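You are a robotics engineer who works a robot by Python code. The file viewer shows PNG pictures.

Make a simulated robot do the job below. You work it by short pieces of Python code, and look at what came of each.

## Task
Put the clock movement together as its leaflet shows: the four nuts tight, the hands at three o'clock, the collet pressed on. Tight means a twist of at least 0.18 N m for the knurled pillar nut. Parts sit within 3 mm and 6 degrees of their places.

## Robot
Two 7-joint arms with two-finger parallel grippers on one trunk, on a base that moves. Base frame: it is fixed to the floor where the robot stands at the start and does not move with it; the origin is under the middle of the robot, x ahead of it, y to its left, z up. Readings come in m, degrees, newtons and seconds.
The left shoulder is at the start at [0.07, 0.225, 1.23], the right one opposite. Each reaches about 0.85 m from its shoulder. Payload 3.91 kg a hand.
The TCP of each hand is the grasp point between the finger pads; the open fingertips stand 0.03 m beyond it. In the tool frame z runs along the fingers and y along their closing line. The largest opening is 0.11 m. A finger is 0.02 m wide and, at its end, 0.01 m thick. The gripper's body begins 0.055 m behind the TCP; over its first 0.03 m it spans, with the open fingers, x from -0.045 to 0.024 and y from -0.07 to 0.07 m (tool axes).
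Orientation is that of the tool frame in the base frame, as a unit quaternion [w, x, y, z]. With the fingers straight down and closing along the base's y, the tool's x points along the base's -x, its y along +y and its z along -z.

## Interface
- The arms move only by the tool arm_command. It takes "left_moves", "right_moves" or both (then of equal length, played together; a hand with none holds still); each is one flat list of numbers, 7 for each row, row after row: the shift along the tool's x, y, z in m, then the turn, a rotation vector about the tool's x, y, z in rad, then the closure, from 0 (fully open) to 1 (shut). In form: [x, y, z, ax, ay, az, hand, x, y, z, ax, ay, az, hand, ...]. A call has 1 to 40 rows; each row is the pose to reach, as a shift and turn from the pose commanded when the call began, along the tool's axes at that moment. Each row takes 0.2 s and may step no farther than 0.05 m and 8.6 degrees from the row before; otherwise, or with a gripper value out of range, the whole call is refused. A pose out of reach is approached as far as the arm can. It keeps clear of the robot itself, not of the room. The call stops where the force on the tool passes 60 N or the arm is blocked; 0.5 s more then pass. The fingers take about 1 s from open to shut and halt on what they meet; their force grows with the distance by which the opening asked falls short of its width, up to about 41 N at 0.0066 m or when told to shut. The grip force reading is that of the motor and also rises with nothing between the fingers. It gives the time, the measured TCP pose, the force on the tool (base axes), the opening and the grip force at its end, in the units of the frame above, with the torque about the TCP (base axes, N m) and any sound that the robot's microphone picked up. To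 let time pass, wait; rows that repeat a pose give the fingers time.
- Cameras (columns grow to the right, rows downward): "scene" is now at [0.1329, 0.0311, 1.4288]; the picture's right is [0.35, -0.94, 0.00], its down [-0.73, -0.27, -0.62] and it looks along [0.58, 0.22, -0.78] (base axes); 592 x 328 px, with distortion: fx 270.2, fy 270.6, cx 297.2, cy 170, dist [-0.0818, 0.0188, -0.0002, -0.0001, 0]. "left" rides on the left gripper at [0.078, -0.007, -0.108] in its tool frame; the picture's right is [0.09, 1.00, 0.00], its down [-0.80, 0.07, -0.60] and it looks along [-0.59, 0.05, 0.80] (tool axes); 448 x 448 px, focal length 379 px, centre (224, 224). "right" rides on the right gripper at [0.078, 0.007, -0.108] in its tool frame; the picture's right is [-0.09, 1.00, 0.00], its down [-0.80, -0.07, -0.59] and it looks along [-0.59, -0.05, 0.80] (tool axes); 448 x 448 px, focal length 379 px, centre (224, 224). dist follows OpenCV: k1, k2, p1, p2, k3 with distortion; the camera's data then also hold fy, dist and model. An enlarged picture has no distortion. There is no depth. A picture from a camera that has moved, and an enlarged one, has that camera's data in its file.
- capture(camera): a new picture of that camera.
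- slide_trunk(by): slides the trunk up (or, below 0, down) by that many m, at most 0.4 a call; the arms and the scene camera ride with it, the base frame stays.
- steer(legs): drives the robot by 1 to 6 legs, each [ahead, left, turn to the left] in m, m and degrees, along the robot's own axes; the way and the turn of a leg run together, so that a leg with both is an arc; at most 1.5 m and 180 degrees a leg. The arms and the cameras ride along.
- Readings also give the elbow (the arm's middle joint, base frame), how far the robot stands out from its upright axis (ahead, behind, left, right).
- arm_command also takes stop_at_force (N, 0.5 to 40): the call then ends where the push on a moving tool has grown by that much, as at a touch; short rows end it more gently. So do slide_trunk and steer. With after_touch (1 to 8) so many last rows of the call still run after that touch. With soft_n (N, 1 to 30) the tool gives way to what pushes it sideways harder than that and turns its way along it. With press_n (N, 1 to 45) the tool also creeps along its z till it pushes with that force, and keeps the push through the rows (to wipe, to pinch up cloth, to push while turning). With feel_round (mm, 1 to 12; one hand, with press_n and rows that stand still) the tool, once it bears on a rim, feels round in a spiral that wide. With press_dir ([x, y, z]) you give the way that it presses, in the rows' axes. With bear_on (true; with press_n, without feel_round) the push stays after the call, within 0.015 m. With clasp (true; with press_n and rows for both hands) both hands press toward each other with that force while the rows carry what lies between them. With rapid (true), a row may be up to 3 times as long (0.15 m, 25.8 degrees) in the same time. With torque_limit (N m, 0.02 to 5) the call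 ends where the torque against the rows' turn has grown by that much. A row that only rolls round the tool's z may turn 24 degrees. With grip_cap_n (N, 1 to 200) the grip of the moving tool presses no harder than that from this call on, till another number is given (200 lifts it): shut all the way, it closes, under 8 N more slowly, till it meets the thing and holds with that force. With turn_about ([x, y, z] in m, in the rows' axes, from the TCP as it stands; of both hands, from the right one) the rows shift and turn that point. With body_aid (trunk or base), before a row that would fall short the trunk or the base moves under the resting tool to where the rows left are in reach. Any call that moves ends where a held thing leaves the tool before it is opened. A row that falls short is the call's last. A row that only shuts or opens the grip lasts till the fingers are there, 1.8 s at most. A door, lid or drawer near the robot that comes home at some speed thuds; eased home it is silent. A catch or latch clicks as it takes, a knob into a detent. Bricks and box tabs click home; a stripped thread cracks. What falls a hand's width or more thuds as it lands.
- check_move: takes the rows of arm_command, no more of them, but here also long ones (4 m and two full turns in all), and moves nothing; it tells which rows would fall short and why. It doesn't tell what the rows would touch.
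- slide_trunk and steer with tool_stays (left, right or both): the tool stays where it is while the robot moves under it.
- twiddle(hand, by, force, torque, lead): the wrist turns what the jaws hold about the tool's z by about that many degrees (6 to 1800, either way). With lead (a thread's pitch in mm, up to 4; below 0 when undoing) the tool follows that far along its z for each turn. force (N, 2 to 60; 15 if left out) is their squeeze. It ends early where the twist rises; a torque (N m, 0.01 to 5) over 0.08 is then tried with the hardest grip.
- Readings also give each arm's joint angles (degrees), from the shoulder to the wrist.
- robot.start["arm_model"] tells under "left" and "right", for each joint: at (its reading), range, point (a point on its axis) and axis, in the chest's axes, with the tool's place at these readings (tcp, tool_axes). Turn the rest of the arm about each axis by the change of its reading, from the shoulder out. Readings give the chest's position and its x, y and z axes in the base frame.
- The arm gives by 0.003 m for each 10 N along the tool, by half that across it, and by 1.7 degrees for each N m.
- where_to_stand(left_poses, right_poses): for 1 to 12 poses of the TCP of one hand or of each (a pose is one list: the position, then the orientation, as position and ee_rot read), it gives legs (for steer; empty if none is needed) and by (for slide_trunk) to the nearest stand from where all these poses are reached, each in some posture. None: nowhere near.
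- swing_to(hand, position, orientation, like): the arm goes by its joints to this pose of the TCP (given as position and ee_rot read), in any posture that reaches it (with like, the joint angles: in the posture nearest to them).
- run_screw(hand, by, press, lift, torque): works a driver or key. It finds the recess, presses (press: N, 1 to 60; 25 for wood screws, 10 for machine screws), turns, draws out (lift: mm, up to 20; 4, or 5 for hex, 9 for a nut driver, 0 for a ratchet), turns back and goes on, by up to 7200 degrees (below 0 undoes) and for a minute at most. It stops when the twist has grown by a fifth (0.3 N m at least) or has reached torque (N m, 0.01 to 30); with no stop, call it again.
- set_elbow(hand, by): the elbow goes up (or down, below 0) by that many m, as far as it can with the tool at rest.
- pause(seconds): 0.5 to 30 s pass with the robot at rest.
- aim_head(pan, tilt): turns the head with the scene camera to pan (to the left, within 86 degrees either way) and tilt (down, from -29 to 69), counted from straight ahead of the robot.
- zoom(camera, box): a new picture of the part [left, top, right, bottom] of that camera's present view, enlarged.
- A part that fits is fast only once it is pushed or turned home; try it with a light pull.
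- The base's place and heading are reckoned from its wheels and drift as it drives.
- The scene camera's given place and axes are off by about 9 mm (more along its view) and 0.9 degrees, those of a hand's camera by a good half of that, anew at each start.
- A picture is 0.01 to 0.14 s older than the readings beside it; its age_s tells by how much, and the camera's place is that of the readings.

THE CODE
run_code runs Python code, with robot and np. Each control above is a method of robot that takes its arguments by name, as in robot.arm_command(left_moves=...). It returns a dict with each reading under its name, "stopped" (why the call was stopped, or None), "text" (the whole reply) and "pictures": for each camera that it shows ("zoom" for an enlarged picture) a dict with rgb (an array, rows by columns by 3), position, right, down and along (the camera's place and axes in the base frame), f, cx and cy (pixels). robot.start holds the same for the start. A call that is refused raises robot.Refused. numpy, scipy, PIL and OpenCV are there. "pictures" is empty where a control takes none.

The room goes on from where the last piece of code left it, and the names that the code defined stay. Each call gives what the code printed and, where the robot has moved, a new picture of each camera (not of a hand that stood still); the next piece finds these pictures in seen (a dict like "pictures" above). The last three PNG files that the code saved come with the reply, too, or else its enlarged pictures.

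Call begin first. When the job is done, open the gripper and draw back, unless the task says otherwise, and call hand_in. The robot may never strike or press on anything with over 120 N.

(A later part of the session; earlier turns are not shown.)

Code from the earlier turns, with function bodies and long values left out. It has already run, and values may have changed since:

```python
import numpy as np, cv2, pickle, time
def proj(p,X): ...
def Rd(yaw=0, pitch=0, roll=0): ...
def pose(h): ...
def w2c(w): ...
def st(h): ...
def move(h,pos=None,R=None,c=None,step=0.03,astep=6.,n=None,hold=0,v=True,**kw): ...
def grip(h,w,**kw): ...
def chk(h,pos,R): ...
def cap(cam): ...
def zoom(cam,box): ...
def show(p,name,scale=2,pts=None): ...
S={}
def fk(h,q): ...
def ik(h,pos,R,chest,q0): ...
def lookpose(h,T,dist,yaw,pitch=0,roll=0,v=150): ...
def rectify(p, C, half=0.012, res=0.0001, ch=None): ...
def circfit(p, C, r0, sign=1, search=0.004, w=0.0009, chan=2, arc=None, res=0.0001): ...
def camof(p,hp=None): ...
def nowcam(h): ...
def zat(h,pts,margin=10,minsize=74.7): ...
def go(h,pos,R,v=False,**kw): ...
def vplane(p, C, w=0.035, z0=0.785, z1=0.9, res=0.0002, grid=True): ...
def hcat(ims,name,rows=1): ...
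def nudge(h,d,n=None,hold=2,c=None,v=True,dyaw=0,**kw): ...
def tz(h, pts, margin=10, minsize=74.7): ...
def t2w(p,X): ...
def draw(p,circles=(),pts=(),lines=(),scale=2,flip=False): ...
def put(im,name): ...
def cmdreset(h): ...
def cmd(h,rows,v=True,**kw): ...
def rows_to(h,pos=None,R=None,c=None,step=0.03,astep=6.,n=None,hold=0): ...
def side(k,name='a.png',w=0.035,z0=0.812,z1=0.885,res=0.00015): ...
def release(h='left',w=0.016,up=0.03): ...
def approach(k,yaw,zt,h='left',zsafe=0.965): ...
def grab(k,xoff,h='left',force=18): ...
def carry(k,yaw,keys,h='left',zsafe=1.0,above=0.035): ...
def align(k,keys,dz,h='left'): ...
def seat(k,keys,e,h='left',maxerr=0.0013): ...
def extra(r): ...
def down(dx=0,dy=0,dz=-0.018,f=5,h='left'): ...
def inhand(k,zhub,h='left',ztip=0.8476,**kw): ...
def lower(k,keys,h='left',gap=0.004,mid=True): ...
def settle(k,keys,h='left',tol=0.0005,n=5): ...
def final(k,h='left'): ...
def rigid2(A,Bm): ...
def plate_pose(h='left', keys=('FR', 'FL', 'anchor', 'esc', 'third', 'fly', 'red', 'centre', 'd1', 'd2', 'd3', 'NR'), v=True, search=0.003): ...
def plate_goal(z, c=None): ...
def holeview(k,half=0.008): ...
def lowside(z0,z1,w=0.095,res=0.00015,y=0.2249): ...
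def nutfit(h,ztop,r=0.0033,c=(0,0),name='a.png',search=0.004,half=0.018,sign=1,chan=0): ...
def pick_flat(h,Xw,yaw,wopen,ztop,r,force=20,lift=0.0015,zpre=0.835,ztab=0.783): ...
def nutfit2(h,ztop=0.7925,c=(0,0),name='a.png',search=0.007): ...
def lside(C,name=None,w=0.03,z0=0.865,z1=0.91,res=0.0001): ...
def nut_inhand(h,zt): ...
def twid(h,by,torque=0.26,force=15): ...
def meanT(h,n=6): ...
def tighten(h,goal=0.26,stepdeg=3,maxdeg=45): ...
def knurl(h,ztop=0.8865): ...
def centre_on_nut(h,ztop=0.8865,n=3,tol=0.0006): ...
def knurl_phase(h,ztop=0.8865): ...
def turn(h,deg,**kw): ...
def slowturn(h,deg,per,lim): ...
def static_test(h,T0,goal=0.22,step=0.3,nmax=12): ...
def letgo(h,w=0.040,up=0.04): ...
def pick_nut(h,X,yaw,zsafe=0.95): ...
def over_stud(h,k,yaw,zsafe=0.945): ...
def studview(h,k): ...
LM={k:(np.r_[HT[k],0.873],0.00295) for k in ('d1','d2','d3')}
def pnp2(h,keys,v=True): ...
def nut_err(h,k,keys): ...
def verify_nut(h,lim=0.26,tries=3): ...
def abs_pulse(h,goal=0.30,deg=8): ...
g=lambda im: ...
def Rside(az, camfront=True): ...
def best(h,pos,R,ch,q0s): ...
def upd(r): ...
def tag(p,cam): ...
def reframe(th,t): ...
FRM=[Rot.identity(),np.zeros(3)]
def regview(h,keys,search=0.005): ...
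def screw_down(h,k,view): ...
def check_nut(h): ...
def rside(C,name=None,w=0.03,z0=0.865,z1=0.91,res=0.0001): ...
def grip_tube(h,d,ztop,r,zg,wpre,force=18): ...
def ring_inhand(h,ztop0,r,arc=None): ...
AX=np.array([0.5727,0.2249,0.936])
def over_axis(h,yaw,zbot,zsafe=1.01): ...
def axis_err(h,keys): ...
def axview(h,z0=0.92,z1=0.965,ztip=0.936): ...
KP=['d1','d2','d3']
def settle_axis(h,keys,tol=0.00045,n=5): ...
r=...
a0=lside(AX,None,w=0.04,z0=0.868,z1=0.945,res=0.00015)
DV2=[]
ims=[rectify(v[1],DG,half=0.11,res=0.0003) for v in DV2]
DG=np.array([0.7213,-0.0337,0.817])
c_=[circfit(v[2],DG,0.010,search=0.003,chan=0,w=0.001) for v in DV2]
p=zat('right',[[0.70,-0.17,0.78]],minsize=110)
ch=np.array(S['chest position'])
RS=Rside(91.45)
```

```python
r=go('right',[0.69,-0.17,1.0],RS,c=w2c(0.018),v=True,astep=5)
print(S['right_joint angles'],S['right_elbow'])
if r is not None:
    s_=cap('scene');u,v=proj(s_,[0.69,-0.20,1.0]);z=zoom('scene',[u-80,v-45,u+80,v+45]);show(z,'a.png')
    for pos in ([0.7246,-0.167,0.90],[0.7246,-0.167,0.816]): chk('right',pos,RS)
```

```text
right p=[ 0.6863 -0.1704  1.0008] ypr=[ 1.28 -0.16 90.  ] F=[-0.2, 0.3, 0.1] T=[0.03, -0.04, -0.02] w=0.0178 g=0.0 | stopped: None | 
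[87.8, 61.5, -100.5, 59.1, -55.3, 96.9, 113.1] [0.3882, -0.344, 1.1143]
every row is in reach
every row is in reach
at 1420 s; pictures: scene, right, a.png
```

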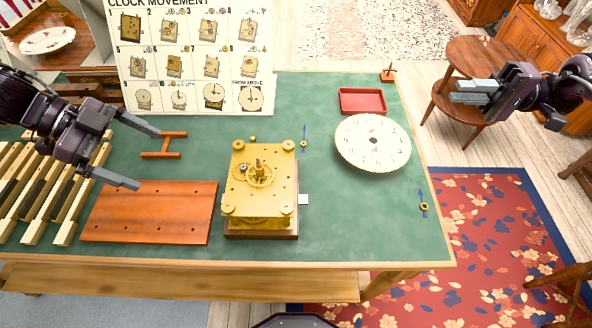

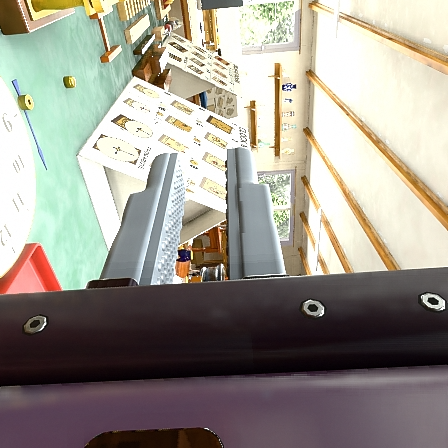

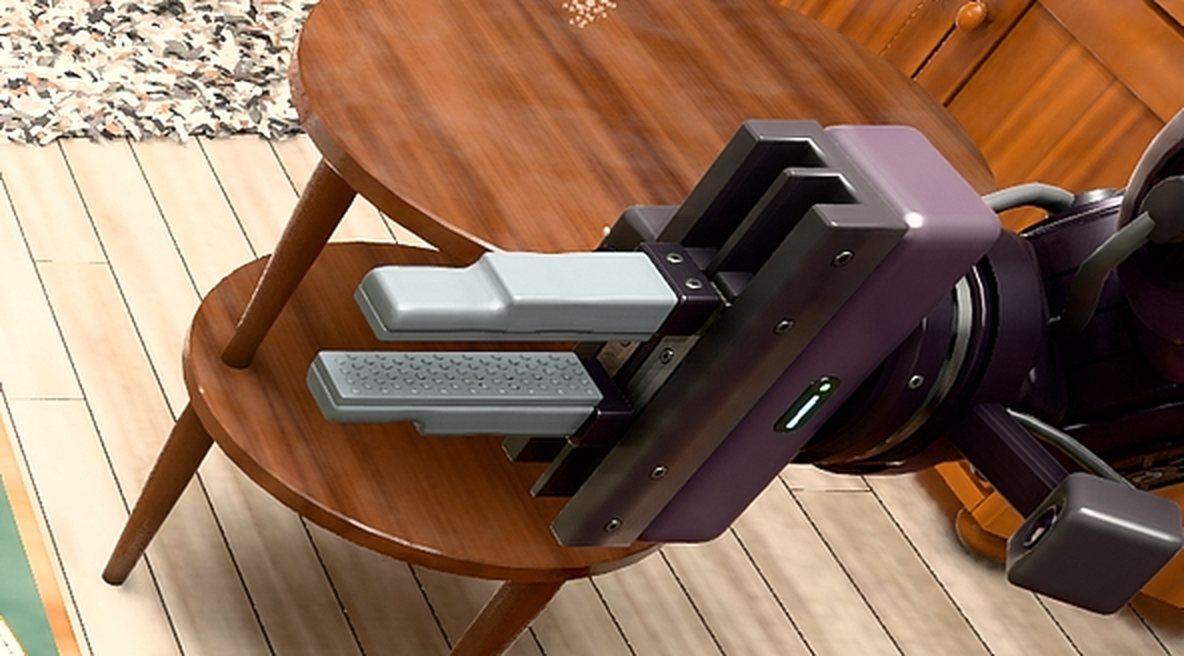

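```python
cmdreset('right');nudge('right',[0,-0.003,0],v=False)
go('right',[0.7247,-0.172,0.93],RS,step=0.015)
go('right',[0.7247,-0.170,0.88],RS,step=0.01,v=True)
go('right',[0.7247,-0.170,0.816],RS,step=0.005,v=True,stop_at_force=5)
def sideview(h,half=0.03,c=(0.03,0.0),x=0.0,res=0.0001,p=None):
    # tool plane x=const; picture right=+z(tool), up=+y(tool)
    if p is None: p=tz(h,[[x,c[1]+a,c[0]+b] for a in(-half,half) for b in(-half,half)],margin=2)
    n=int(round(half/res));g=np.arange(-n,n+1)*res
    X=np.stack(np.broadcast_arrays(x+0*g[:,None],c[1]-g[:,None],c[0]+g[None,:]),-1)
    uv=proj(p,t2w(p,X)).astype(np.float32)
    im=cv2.remap(np.ascontiguousarray(p['rgb']).astype(np.uint8),uv[...,0],uv[...,1],cv2.INTER_CUBIC)
    for k in range(-30,31,5): cv2.line(im,(n-5,n+int(k*0.001/res)),(n+5,n+int(k*0.001/res)),(255,0,0),1)
    cv2.line(im,(0,n),(2*n,n),(255,0,0),1)
    return im
put(sideview('right'),'a.png')
```

```text
right p=[ 0.7249 -0.17    0.8789] ypr=[ 1.44 -0.16 90.  ] F=[0.3, -0.4, 0.2] T=[-0.01, 0.04, 0.01] w=0.0178 g=0.0 | stopped: None | 
NOT DONE: right hand would fall short: row 11 (row 11: the arm would meet the robot's body; short by 0.005 m and 0.0 degrees; another posture of the arm reaches the last pose; with body_aid the robot looks for a place from which the rows are in reach)
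at 1426 s; pictures: scene, right, a.png
```

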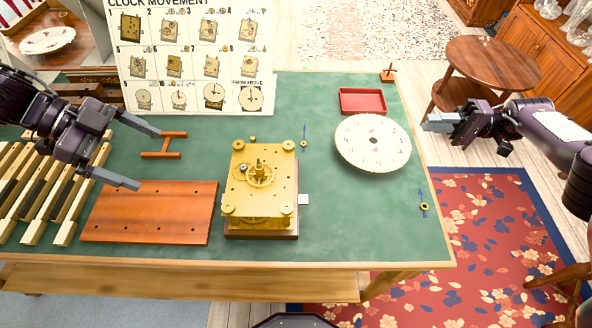

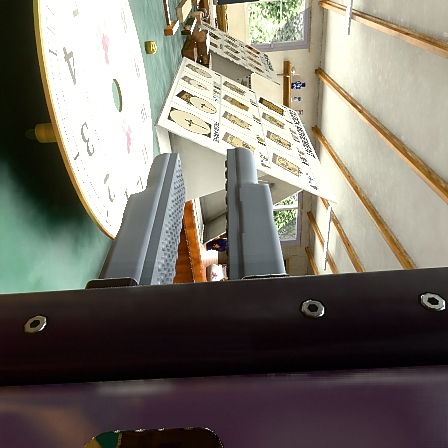

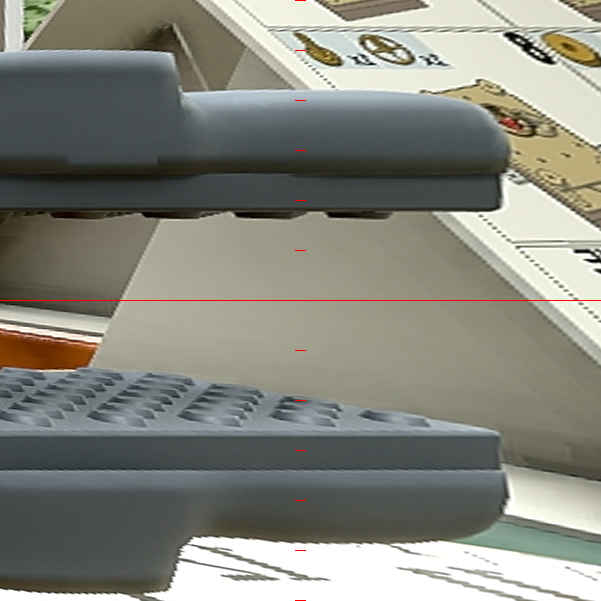

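```python
import inspect
r=upd(robot.pause(seconds=0.5)); print(r['text'])
print(FRM[0].as_euler('xyz',degrees=True),FRM[1])
print(RS.as_matrix().round(3))
for y in (-0.170,-0.167,-0.165,-0.16):
    print(y, robot.check_move(right_moves=rows_to('right',(0.7247,y,0.816),RS,step=0.01))['text'][:400])
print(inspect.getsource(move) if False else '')
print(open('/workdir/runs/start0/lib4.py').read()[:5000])
```

```text
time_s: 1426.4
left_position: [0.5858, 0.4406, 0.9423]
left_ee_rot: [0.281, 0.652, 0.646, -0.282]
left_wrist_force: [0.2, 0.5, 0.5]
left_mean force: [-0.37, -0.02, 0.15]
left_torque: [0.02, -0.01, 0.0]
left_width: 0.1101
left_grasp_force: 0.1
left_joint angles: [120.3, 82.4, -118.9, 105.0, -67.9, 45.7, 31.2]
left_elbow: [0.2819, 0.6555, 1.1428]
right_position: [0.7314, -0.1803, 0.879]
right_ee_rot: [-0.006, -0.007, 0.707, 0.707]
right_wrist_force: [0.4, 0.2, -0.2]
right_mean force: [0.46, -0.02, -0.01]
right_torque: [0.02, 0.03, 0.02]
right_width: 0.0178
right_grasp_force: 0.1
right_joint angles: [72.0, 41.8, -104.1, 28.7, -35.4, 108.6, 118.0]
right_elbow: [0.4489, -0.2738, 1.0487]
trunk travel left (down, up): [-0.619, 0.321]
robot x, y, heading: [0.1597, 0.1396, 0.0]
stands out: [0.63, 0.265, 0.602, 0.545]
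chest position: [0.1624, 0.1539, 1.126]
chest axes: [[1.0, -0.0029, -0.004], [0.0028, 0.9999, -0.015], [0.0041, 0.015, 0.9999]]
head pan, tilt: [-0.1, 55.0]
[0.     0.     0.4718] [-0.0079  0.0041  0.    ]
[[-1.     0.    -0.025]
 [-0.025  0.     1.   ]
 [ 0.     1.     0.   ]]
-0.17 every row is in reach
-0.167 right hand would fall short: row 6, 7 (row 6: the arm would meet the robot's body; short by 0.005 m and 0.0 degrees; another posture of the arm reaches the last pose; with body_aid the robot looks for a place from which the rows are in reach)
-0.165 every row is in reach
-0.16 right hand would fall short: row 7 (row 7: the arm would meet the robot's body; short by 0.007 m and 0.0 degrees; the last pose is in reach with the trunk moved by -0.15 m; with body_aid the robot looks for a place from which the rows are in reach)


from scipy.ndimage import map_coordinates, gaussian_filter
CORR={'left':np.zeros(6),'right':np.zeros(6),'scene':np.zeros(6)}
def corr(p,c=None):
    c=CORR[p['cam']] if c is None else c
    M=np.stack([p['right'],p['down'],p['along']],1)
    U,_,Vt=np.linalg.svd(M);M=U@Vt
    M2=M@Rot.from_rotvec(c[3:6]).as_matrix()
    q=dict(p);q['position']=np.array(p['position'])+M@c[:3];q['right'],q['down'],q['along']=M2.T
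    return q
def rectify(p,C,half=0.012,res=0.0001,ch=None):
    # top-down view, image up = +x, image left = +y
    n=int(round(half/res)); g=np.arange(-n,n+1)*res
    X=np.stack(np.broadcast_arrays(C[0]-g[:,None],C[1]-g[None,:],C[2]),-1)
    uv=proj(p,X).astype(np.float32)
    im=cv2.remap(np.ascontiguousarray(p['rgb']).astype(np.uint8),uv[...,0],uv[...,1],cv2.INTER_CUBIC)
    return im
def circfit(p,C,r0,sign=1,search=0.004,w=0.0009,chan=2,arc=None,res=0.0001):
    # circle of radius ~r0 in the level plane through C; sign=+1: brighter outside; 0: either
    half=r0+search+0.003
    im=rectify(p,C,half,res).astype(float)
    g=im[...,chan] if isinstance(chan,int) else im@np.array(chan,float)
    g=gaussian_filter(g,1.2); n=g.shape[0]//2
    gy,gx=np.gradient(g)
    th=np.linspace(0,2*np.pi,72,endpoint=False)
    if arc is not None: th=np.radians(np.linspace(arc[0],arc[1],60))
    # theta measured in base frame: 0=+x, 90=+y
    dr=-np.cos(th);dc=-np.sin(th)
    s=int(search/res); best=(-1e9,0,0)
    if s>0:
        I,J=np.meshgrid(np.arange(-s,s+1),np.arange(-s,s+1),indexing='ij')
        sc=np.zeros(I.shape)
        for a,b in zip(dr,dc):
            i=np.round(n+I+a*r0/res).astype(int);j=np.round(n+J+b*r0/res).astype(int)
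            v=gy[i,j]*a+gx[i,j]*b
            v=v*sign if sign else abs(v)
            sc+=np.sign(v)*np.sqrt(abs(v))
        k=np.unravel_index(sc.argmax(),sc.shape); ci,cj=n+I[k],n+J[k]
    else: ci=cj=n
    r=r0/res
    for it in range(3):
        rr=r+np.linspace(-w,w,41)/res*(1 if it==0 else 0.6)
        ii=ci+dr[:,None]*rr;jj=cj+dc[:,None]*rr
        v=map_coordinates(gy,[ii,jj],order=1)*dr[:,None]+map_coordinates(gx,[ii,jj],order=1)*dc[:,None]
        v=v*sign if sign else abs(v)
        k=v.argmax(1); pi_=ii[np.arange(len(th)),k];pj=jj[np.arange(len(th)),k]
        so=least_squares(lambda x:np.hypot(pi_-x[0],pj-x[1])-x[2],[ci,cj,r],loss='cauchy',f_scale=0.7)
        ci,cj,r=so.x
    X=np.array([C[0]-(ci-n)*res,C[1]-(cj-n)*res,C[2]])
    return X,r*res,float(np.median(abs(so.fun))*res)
at 1426 s; pictures: scene
```

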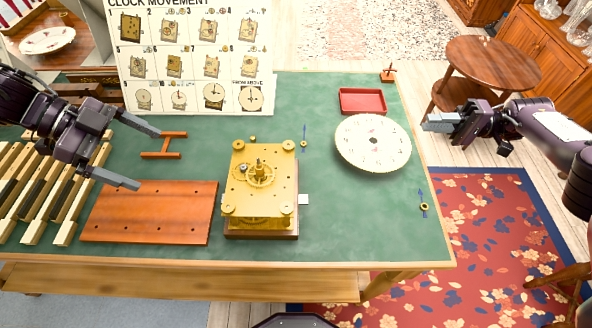

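```python
import glob
def rep(p): return FRM[0].inv().apply(np.array(p)-FRM[1])
way=[((0.7247,-0.167,0.816),91.45),((0.7237,-0.1297,0.816),91.45),((0.7237,-0.1297,0.98),91.45),((0.65,0.0,0.98),90.7),((0.573,0.129,0.98),90),((0.573,0.129,0.901),90),((0.573,0.07,0.901),90)]
for dz in (0,-0.05,-0.1,-0.15):
    ch=np.array(S['chest position'])+[0,0,dz]; q=np.array(S['right_joint angles']); print('dz',dz)
    for p,a in way:
        q,e,m=ik('right',rep(p),FRM[0].inv()*Rside(a),ch,q)
        o=fk('right',q)
        print('  ',p,q.round(0),round(e,2),round(m,0),(np.array(o[2][3])+ch).round(2) if np.ndim(o[2])==2 else '')
```

```text
dz 0
   (0.7247, -0.167, 0.816) [ 59.  33. -92.  13.  -3. 112. 146.] 0.03 3.0 [ 0.45 -0.22  0.99]
   (0.7237, -0.1297, 0.816) [ 63.  40. -95.  31. -18. 101. 131.] 0.0 14.0 [ 0.44 -0.25  1.01]
   (0.7237, -0.1297, 0.98) [ 81.  56. -92.  56. -46.  91. 123.] 0.0 24.0 [ 0.41 -0.31  1.09]
   (0.65, 0.0, 0.98) [ 37.  58. -35.  92. -53.  56. 130.] 0.0 31.0 [ 0.35 -0.32  1.  ]
   (0.573, 0.129, 0.98) [ 19.  43. -20. 115. -53.  30. 136.] 0.0 29.0 [ 0.32 -0.27  0.91]
   (0.573, 0.129, 0.901) [ 16.  44. -29. 107. -49.  34. 124.] 0.0 35.0 [ 0.31 -0.27  0.91]
   (0.573, 0.07, 0.901) [ 14.  52. -26. 106. -49.  43. 124.] 0.0 35.0 [ 0.29 -0.3   0.94]
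dz -0.05
   (0.7247, -0.167, 0.816) [ 68.  46. -97.  34. -20. 103. 134.] 0.0 12.0 [ 0.44 -0.27  0.99]
   (0.7237, -0.1297, 0.816) [ 69.  47. -95.  42. -30.  96. 125.] 0.0 19.0 [ 0.43 -0.28  0.99]
   (0.7237, -0.1297, 0.98) [ 86.  58. -90.  59. -50.  90. 126.] 0.0 25.0 [ 0.41 -0.32  1.06]
   (0.65, 0.0, 0.98) [ 39.  58. -29.  95. -55.  55. 137.] 0.0 29.0 [ 0.35 -0.32  0.95]
   (0.573, 0.129, 0.98) [ 23.  41. -16. 118. -55.  29. 144.] 0.0 26.0 [ 0.33 -0.27  0.87]
   (0.573, 0.129, 0.901) [ 17.  43. -23. 112. -51.  31. 132.] 0.0 32.0 [ 0.31 -0.27  0.86]
   (0.573, 0.07, 0.901) [ 13.  52. -18. 111. -51.  41. 131.] 0.0 33.0 [ 0.29 -0.3   0.89]
dz -0.1
   (0.7247, -0.167, 0.816) [ 75.  52. -98.  44. -28. 100. 131.] 0.0 15.0 [ 0.42 -0.3   0.97]
   (0.7237, -0.1297, 0.816) [ 75.  52. -94.  50. -39.  94. 123.] 0.0 21.0 [ 0.42 -0.3   0.97]
   (0.7237, -0.1297, 0.98) [ 91.  59. -89.  60. -53.  89. 129.] 0.0 26.0 [ 0.4  -0.32  1.03]
   (0.65, 0.0, 0.98) [ 42.  57. -24.  97. -57.  54. 143.] 0.0 27.0 [ 0.36 -0.32  0.91]
   (0.573, 0.129, 0.98) [ 28.  40. -13. 120. -58.  27. 152.] 0.0 20.0 [ 0.36 -0.26  0.83]
   (0.573, 0.129, 0.901) [ 20.  42. -18. 116. -54.  30. 139.] 0.0 28.0 [ 0.32 -0.27  0.82]
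   (0.573, 0.07, 0.901) [ 15.  51. -12. 115. -54.  39. 139.] 0.0 29.0 [ 0.3  -0.3   0.84]
dz -0.15
   (0.7247, -0.167, 0.816) [ 82.  55. -99.  50. -35.  98. 130.] 0.0 17.0 [ 0.41 -0.31  0.94]
   (0.7237, -0.1297, 0.816) [ 80.  55. -93.  55. -45.  92. 123.] 0.0 23.0 [ 0.41 -0.31  0.94]
   (0.7237, -0.1297, 0.98) [ 97.  59. -89.  60. -55.  89. 133.] 0.0 26.0 [ 0.4  -0.32  0.99]
   (0.65, 0.0, 0.98) [ 48.  56. -22.  97. -59.  53. 148.] 0.0 24.0 [ 0.37 -0.32  0.87]
   (0.573, 0.129, 0.98) [ 36.  38. -11. 120. -60.  26. 159.] 0.0 13.0 [ 0.38 -0.25  0.79]
   (0.573, 0.129, 0.901) [ 25.  41. -15. 119. -56.  28. 147.] 0.0 25.0 [ 0.34 -0.26  0.77]
   (0.573, 0.07, 0.901) [ 19.  49.  -7. 118. -56.  38. 147.] 0.0 25.0 [ 0.31 -0.3   0.79]
at 1426 s; pictures: none, as the robot has not moved
```

```python
r=upd(robot.slide_trunk(by=-0.08,tool_stays='both')); print(r['stopped'],S['chest position'],S['right_joint angles'],S['right_elbow'],S['left_elbow'])
upd(robot.pause(seconds=0.5)); cmdreset('left');cmdreset('right'); print(st('left'),st('right'))
r=go('right',(0.7247,-0.170,0.83),RS,step=0.01,v=True,stop_at_force=8)
print(S['right_joint angles'])
```

```text
None [0.1612, 0.1523, 1.0442] [83.3, 50.6, -104.3, 43.3, -45.3, 103.3, 117.2] [0.4266, -0.307, 1.0123] [0.286, 0.6529, 1.0784]
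left p=[0.5753 0.4504 0.9425] ypr=[-90.13 -46.9    0.17] F=[0.5, 0.2, 0.2] T=[0.0, 0.02, -0.01] w=0.1101 g=0.0 right p=[ 0.7253 -0.1701  0.8789] ypr=[ 1.53 -0.08 90.  ] F=[0.4, 0.1, -0.6] T=[-0.02, 0.0, -0.02] w=0.0178 g=0.1
right p=[ 0.7268 -0.1703  0.8296] ypr=[ 1.53 -0.08 90.  ] F=[0.0, 0.0, 0.0] T=[0.0, -0.03, -0.02] w=0.0178 g=0.0 | stopped: None | 
[76.6, 45.8, -104.3, 35.6, -39.7, 106.0, 117.1]
at 1432 s; pictures: scene, right
```

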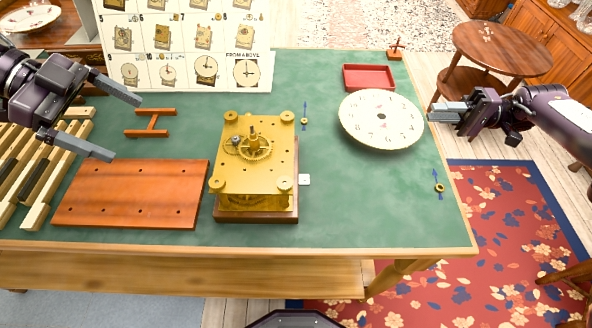

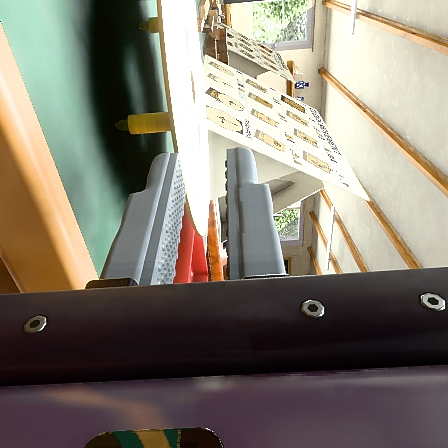

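```python
r=go('right',(0.7247,-0.168,0.816),RS,step=0.005,v=True,stop_at_force=6)
def sidezoom(h='right',name='a.png'):
    p=tz(h,[[0,-0.03,0.0],[0,0.03,0.0],[0,-0.03,0.06],[0,0.03,0.06]],margin=10)
    th=np.radians(np.arange(-140,-39,4))
    rim=[np.array([DG[0]+0.095*np.cos(a),DG[1]+0.095*np.sin(a),z]) for a in th for z in (0.817,0.8147)]
    im=draw(p,scale=2)
    f=lambda X:np.round((proj(p,X)+0.5)*2-0.5).astype(int)
    for X in rim: cv2.circle(im,tuple(int(v) for v in f(X)),1,(255,0,255),-1)
    w=S[h+'_width']/2
    for y in (-w,w):
        for x in (-0.01,0.01):
            cv2.circle(im,tuple(int(v) for v in f(t2w(p,[x,y,0.03]))),2,(255,0,0),-1)
    put(np.rot90(im),name); return p
p=sidezoom(); print(DG)
```

```text
right p=[ 0.7238 -0.1685  0.8165] ypr=[ 1.53 -0.08 90.  ] F=[0.3, 1.3, 0.1] T=[0.0, 0.02, -0.04] w=0.0178 g=0.1 | stopped: None | 
[ 0.7213 -0.0337  0.817 ]
at 1434 s; pictures: scene, right, a.png
```

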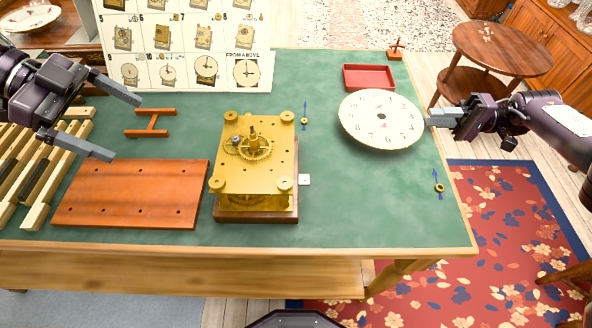

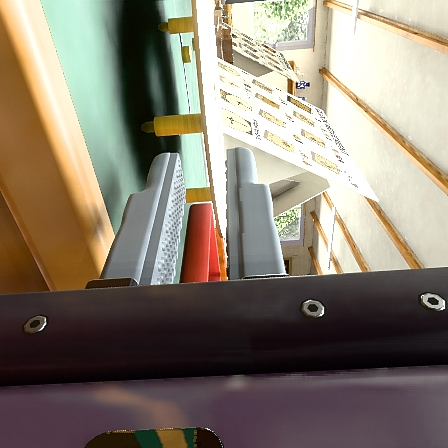

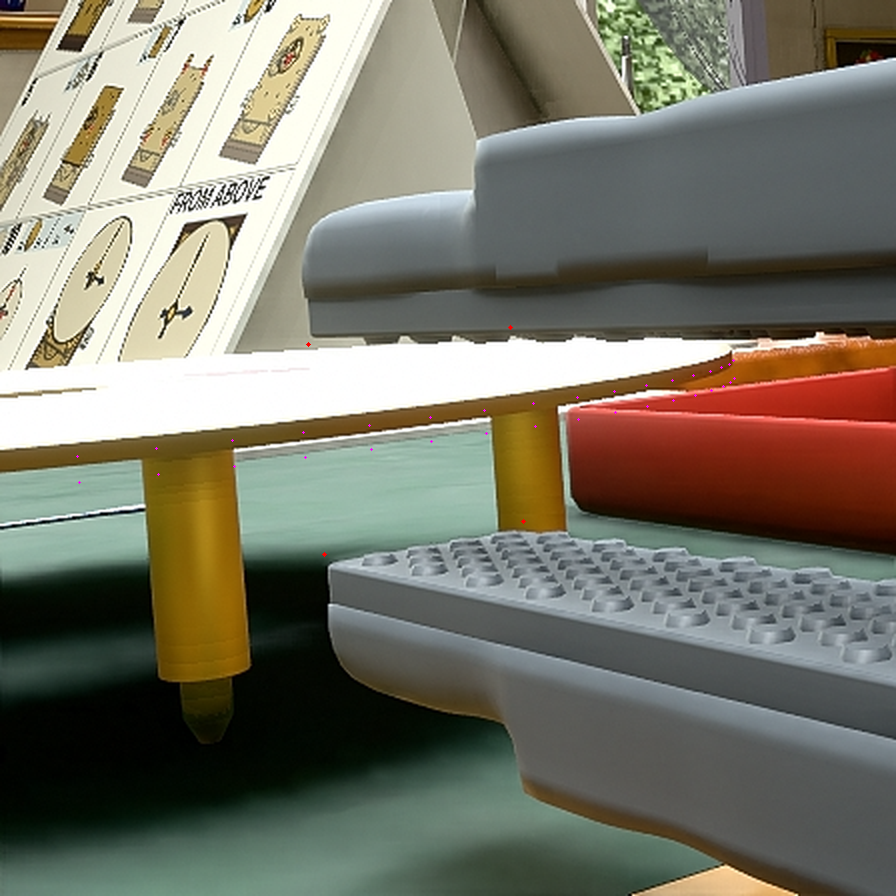

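```python
r=go('right',(0.7237,-0.1297,0.8168),RS,step=0.005,v=True,stop_at_force=4)
p=sidezoom(); print(S['right_joint angles'])
```

```text
right p=[ 0.7242 -0.1295  0.816 ] ypr=[ 1.53 -0.08 90.  ] F=[0.3, 0.7, 0.5] T=[-0.03, 0.02, -0.02] w=0.0178 g=0.0 | stopped: None | 
[74.1, 46.7, -97.5, 43.0, -46.2, 97.6, 112.3]
at 1436 s; pictures: scene, right, a.png
```

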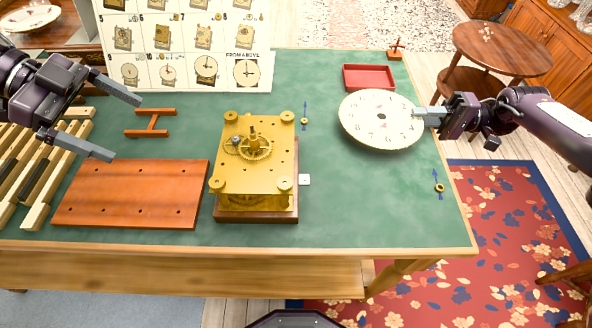

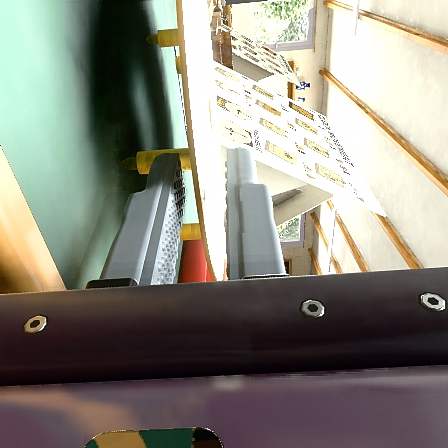

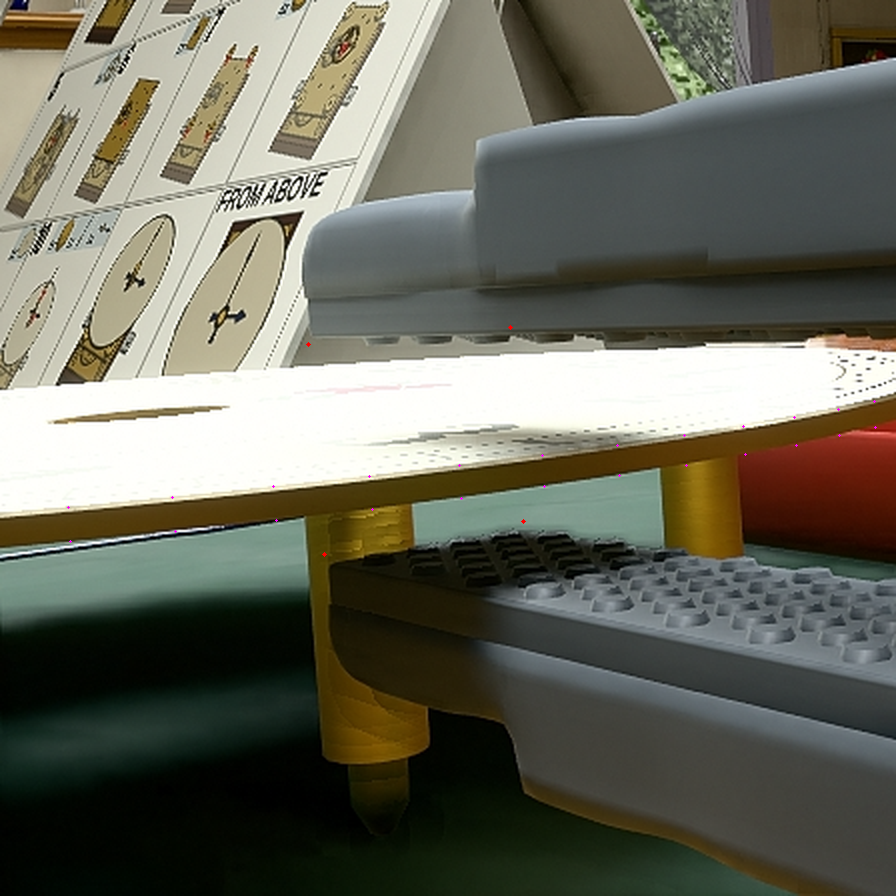

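```python
r=go('right',(0.7237,-0.1268,0.8168),RS,step=0.003,v=True,stop_at_force=4)
r=grip('right',0.009); 
r=cmd('right',[0,0,0,0,0,0,1.0]*1,grip_cap_n=200)
r=upd(robot.pause(seconds=1.0)); print(r['right_mean force'],st('right'))
p=sidezoom()
```

```text
right p=[ 0.7226 -0.1274  0.8168] ypr=[ 1.36 -0.08 89.92] F=[-0.8, -0.6, 0.6] T=[-0.01, -0.01, -0.02] w=0.0178 g=0.0 | stopped: None | 
right p=[ 0.7227 -0.1274  0.8178] ypr=[ 1.36  0.08 89.76] F=[-0.1, -0.5, -0.2] T=[0.03, -0.01, 0.02] w=0.0093 g=0.1 | stopped: None | 
right p=[ 0.7229 -0.1272  0.8174] ypr=[ 1.53  0.08 90.  ] F=[-1.1, -0.8, 0.2] T=[0.0, 0.02, 0.05] w=0.0018 g=41.0 | stopped: None | 
[-0.6, -0.88, 0.12] right p=[ 0.723  -0.1271  0.8174] ypr=[ 1.53  0.08 90.  ] F=[-0.4, -1.0, 0.1] T=[0.01, -0.03, 0.05] w=0.0018 g=40.8
at 1441 s; pictures: scene, right, a.png
```

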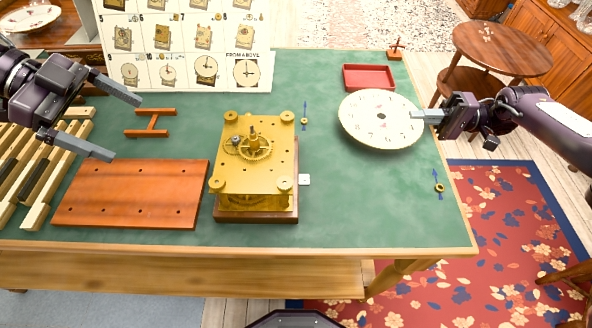

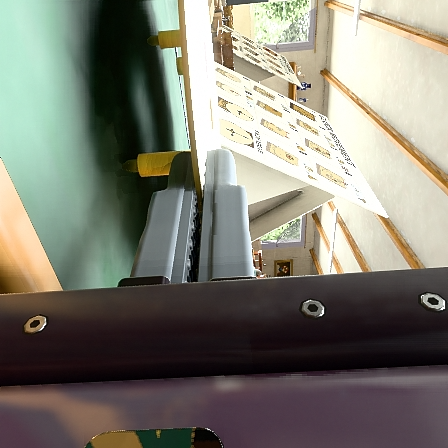

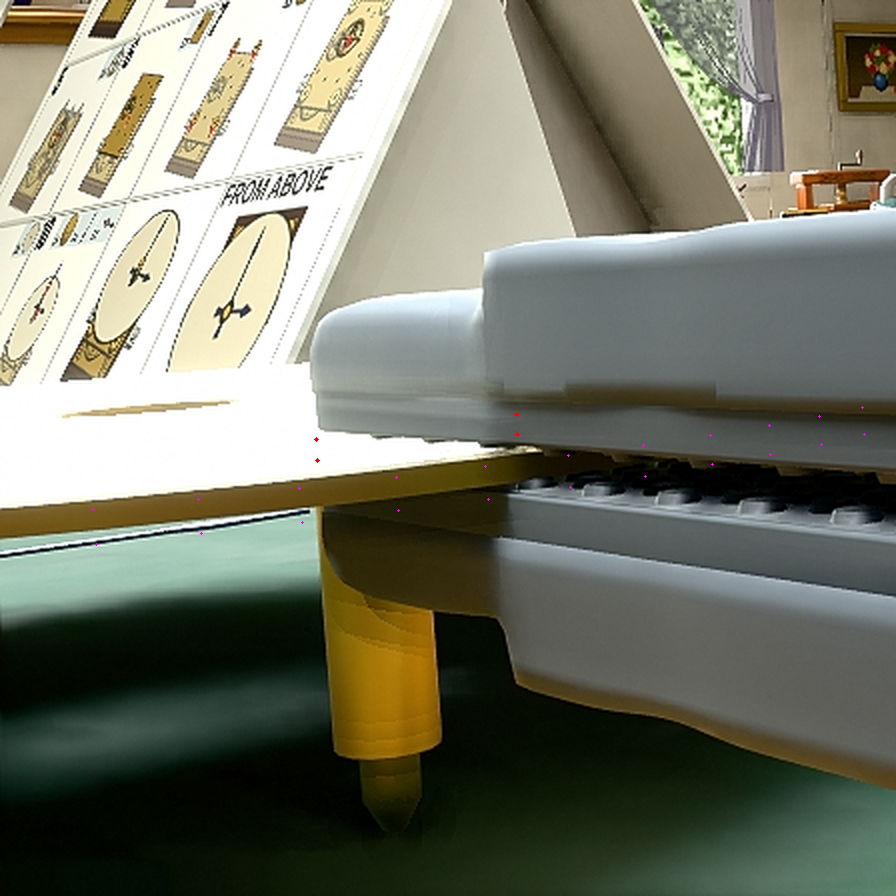

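```python
PD0=camof(zoom('right',[60,0,300,240])); HD0=pose('right')
r=nudge('right',(0,0,0.015),n=8,hold=3)
r=upd(robot.pause(seconds=1.0)); print(r['right_mean force'],st('right'))
PD1=camof(zoom('right',[60,0,300,240]))
hcat([np.rot90(np.asarray(PD0['rgb'])),np.rot90(np.asarray(PD1['rgb']))],'a.png')
```

```text
right p=[ 0.7245 -0.1258  0.8316] ypr=[ 1.36  0.24 89.84] F=[0.4, 0.8, -3.0] T=[-0.34, 0.0, 0.01] w=0.0018 g=40.5 | stopped: None | 
[-0.06, 0.32, -3.44] right p=[ 0.7245 -0.1257  0.8315] ypr=[ 1.44  0.16 89.84] F=[1.1, 0.9, -3.1] T=[-0.31, -0.02, 0.0] w=0.0018 g=41.2
at 1444 s; pictures: scene, right, a.png
```

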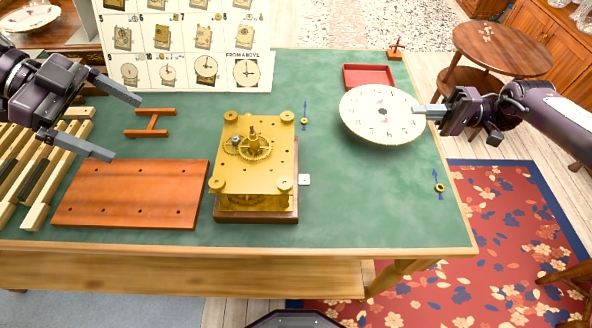

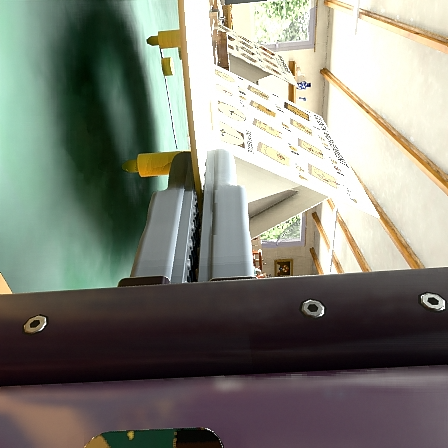

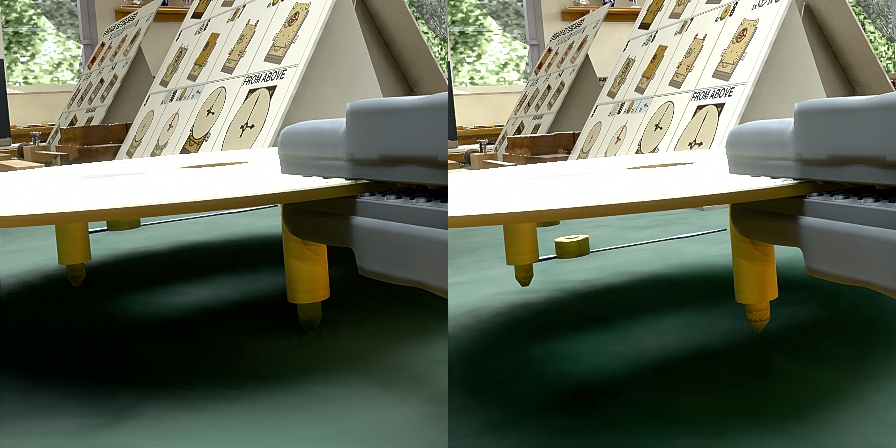

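```python
r=go('right',(0.7237,-0.1268,0.99),RS,step=0.012,v=True)
r=upd(robot.slide_trunk(by=0.06,tool_stays='both')); print(r['stopped'],S['chest position']); upd(robot.pause(seconds=0.5)); cmdreset('left');cmdreset('right')
r=go('right',(0.5719,0.1314,0.99),Rside(90),step=0.012,v=True)
print(S['right_joint angles'],S['right_elbow'])
PD2=camof(zoom('right',[60,0,300,240]))
hcat([np.rot90(np.asarray(PD0['rgb'])),np.rot90(np.asarray(PD2['rgb']))],'a.png')
```

```text
right p=[ 0.7221 -0.126   0.9908] ypr=[ 1.28  0.32 90.16] F=[-0.4, -0.1, -3.7] T=[-0.32, 0.0, 0.0] w=0.0018 g=40.9 | stopped: None | 
None [0.1619, 0.1555, 1.1079]
right p=[0.5728 0.1295 0.9901] ypr=[ 0.23 -0.24 89.84] F=[0.5, 0.1, -3.5] T=[-0.29, 0.0, -0.01] w=0.0018 g=40.9 | stopped: None | 
[22.1, 46.3, -23.0, 117.3, -47.3, 31.6, 141.7] [0.3232, -0.3003, 0.9166]
at 1457 s; pictures: scene, right, a.png
```

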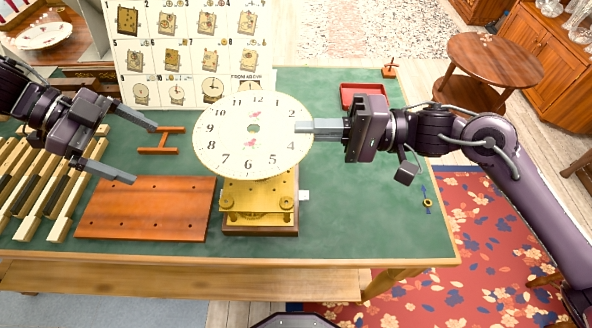

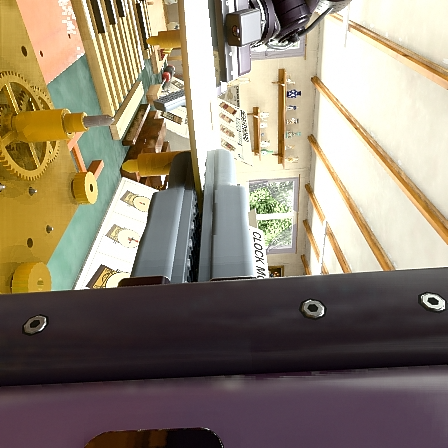

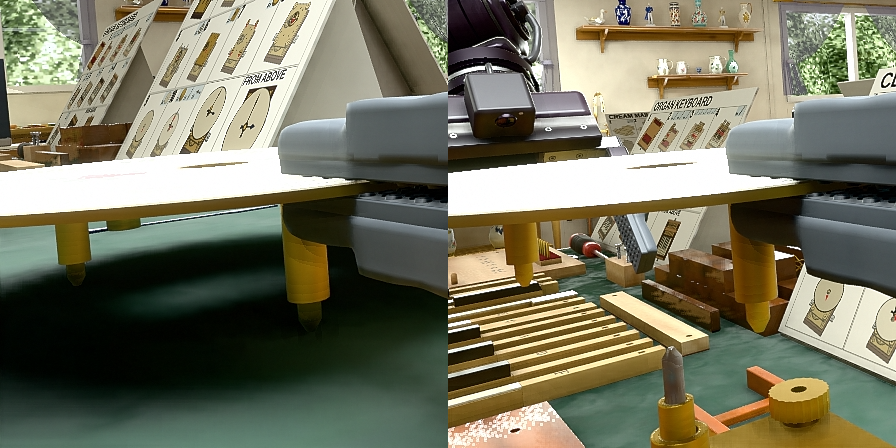

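```python
r=go('right',(0.5719,0.1314,0.947),Rside(90),step=0.006,v=True,stop_at_force=4)
print(nowcam('left')['position'],nowcam('right')['position'])
pl=camof(cap('left')); put(np.asarray(pl['rgb']),'b.png')
D3=[np.array([*LM[k][:2],0.873]) for k in ('d1','d2','d3')] if not isinstance(LM['d1'],tuple) else None
print(LM)
```

```text
right p=[0.5716 0.1327 0.9459] ypr=[ 0.23 -0.24 89.84] F=[0.7, 0.0, -2.8] T=[-0.28, 0.0, -0.01] w=0.0018 g=41.0 | stopped: None | 
[0.5737 0.5841 0.9579] [0.4949 0.0242 0.9596]
{'d1': (array([0.5726, 0.171 , 0.873 ]), 0.0031), 'd2': (array([0.6346, 0.1991, 0.873 ]), 0.0031), 'd3': (array([0.5425, 0.2769, 0.873 ]), 0.0031), 'NRn': (array([0.501 , 0.1727, 0.8865]), 0.0034), 'NLn': (array([0.5004, 0.2765, 0.8865]), 0.0034)}
at 1460 s; pictures: scene, right, b.png
```

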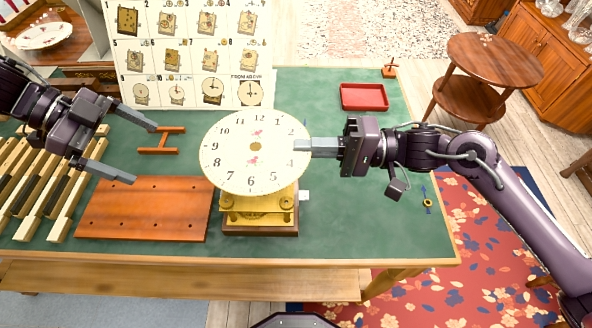

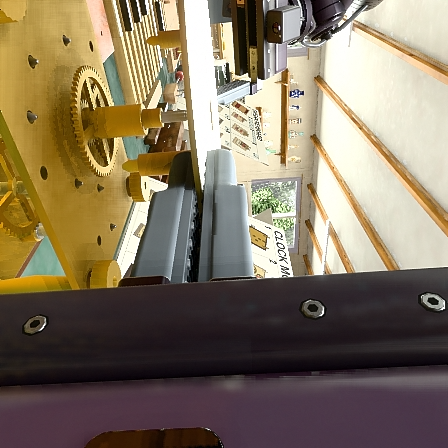

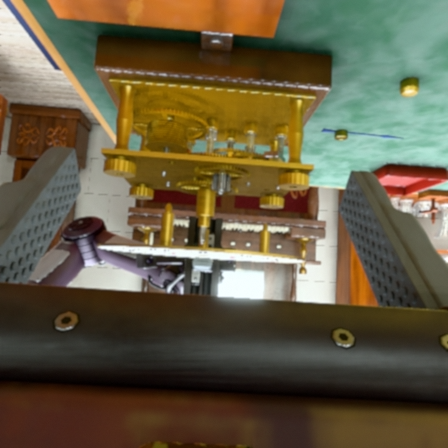

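```python
def footviews(name='a.png',z1=0.94,sets=(('right','d1'),('right','d3'),('right','ax'),('left','d3'),('left','d2'),('left','ax')),res=0.0001,w=0.013):
    ims=[];ps=[]
    for h,k in sets:
        C=np.r_[AX[:2],0.9] if k=='ax' else LM[k][0]
        p=zat(h,[[C[0],C[1],0.866],[C[0],C[1],z1]],margin=8); ps.append(p)
        im=vplane(p,C,w=w,z0=0.865,z1=z1,res=res).copy()
        x=int(round(w/res))
        for y in range(0,im.shape[0],8): im[y,x]=(255,0,0)
        for s in range(-5,6): cv2.line(im,(x+int(s*0.001/res),0),(x+int(s*0.001/res),8),(255,0,0),1)
        cv2.putText(im,h[0]+k,(im.shape[1]-50,25),0,0.6,(0,0,255),2)
        ims.append(im)
    hcat(ims,name); return ps
ps=footviews(z1=0.95)
```

```text
at 1460 s; pictures: a.png
```

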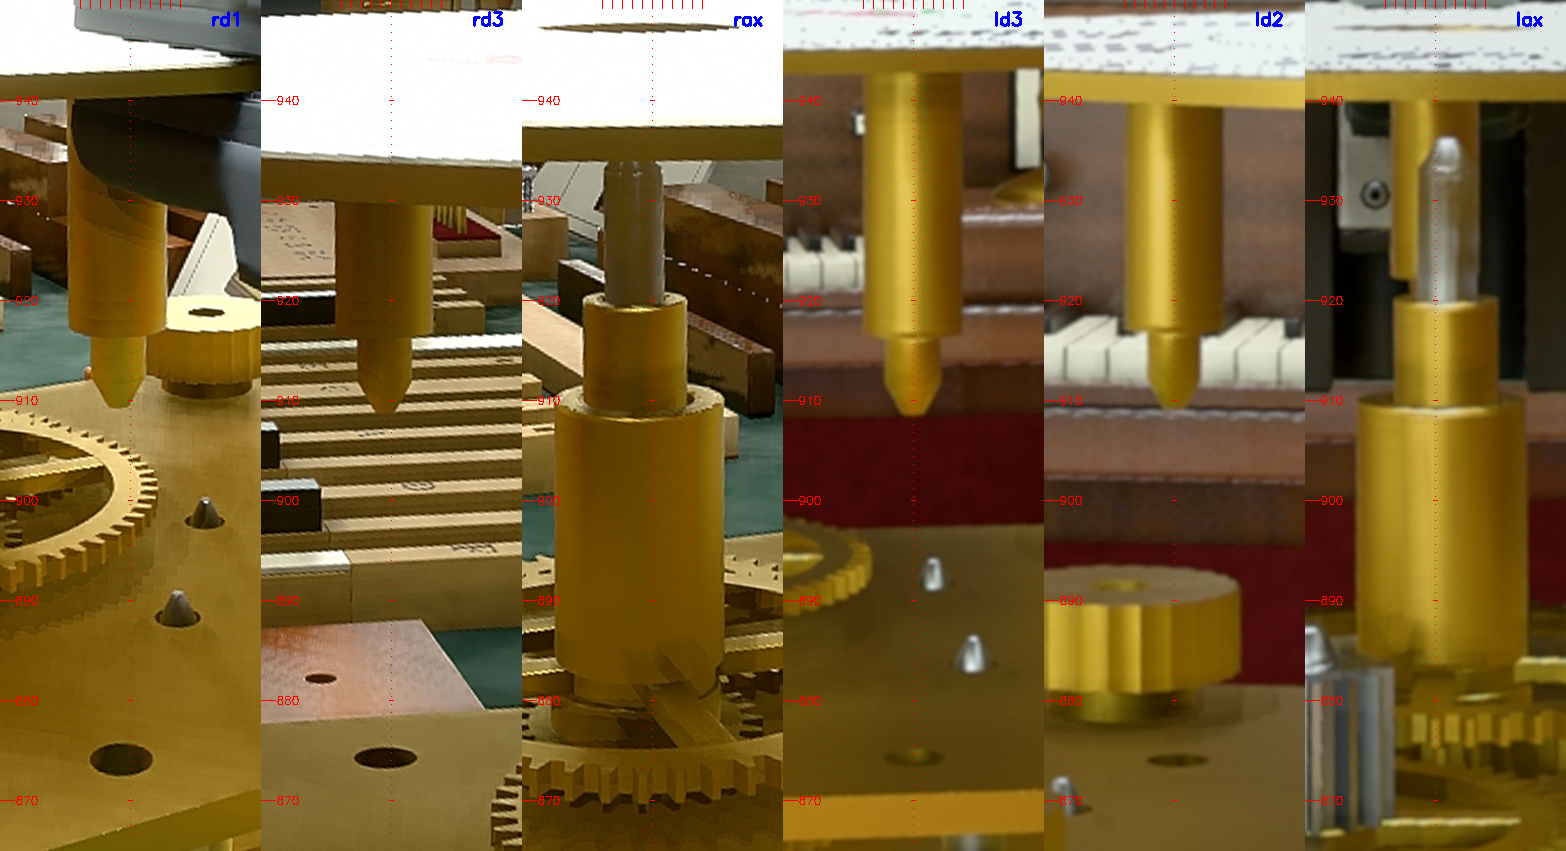

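```python
r=nudge('right',(0,0,-0.033),n=16,stop_at_force=3.5)
upd(robot.pause(seconds=0.5))
ps=footviews(z1=0.94)
```

```text
right p=[0.5723 0.1313 0.9133] ypr=[ 0.23 -0.24 89.84] F=[-0.5, 0.6, -2.9] T=[-0.31, 0.01, -0.01] w=0.0018 g=41.0 | stopped: None |
at 1464 s; pictures: scene, right, a.png
```

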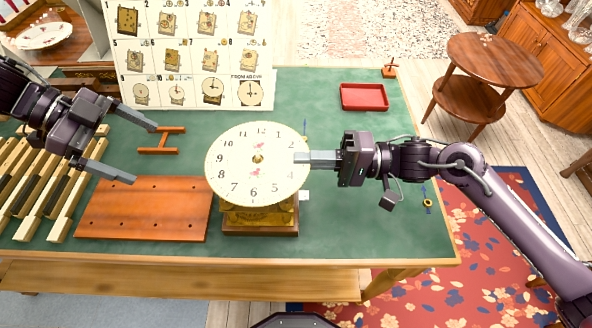

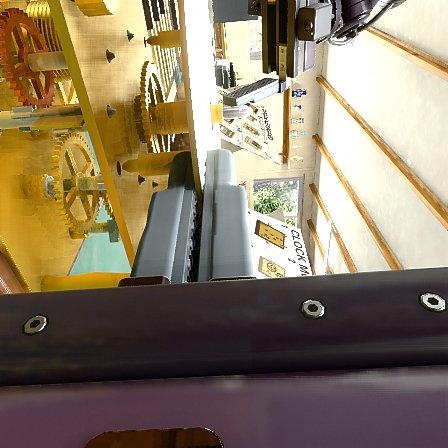

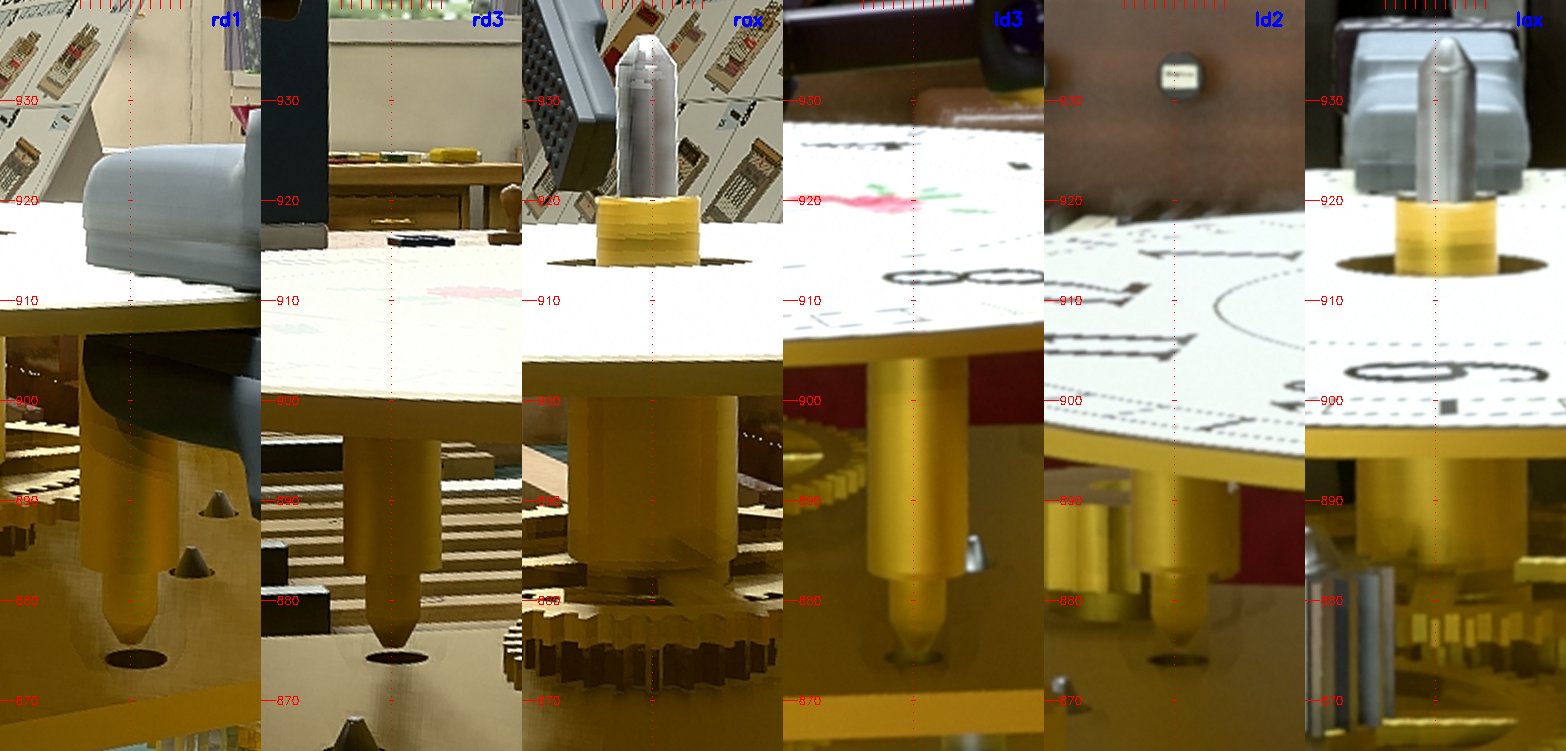

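```python
r=nudge('right',(0.0002,-0.0005,-0.007),n=7,stop_at_force=4)
if not r['stopped']: r=nudge('right',(0,0,-0.005),n=7,stop_at_force=4)
r=upd(robot.pause(seconds=0.8)); print(r['right_mean force'],st('right'))
ps=footviews(z1=0.94)
```

```text
right p=[0.5721 0.1319 0.9066] ypr=[ 0.23 -0.24 89.84] F=[-0.2, -0.2, -2.6] T=[-0.3, -0.02, 0.0] w=0.0018 g=41.3 | stopped: None | 
right p=[0.5728 0.1321 0.9026] ypr=[ 0.15 -0.16 90.16] F=[0.0, -0.7, -2.0] T=[-0.15, 0.03, 0.01] w=0.0018 g=41.4 | stopped: stopped in row 9 (right hand): the force on the tool changed by as much as was asked; the commanded pose now lies on the row's line, as far along as the tool got | 
[0.51, -1.17, -2.19] right p=[0.5728 0.1322 0.9027] ypr=[ 0.15 -0.16 90.  ] F=[-0.6, -2.4, -2.1] T=[-0.18, 0.03, -0.02] w=0.0018 g=40.8
at 1469 s; pictures: scene, right, a.png
```

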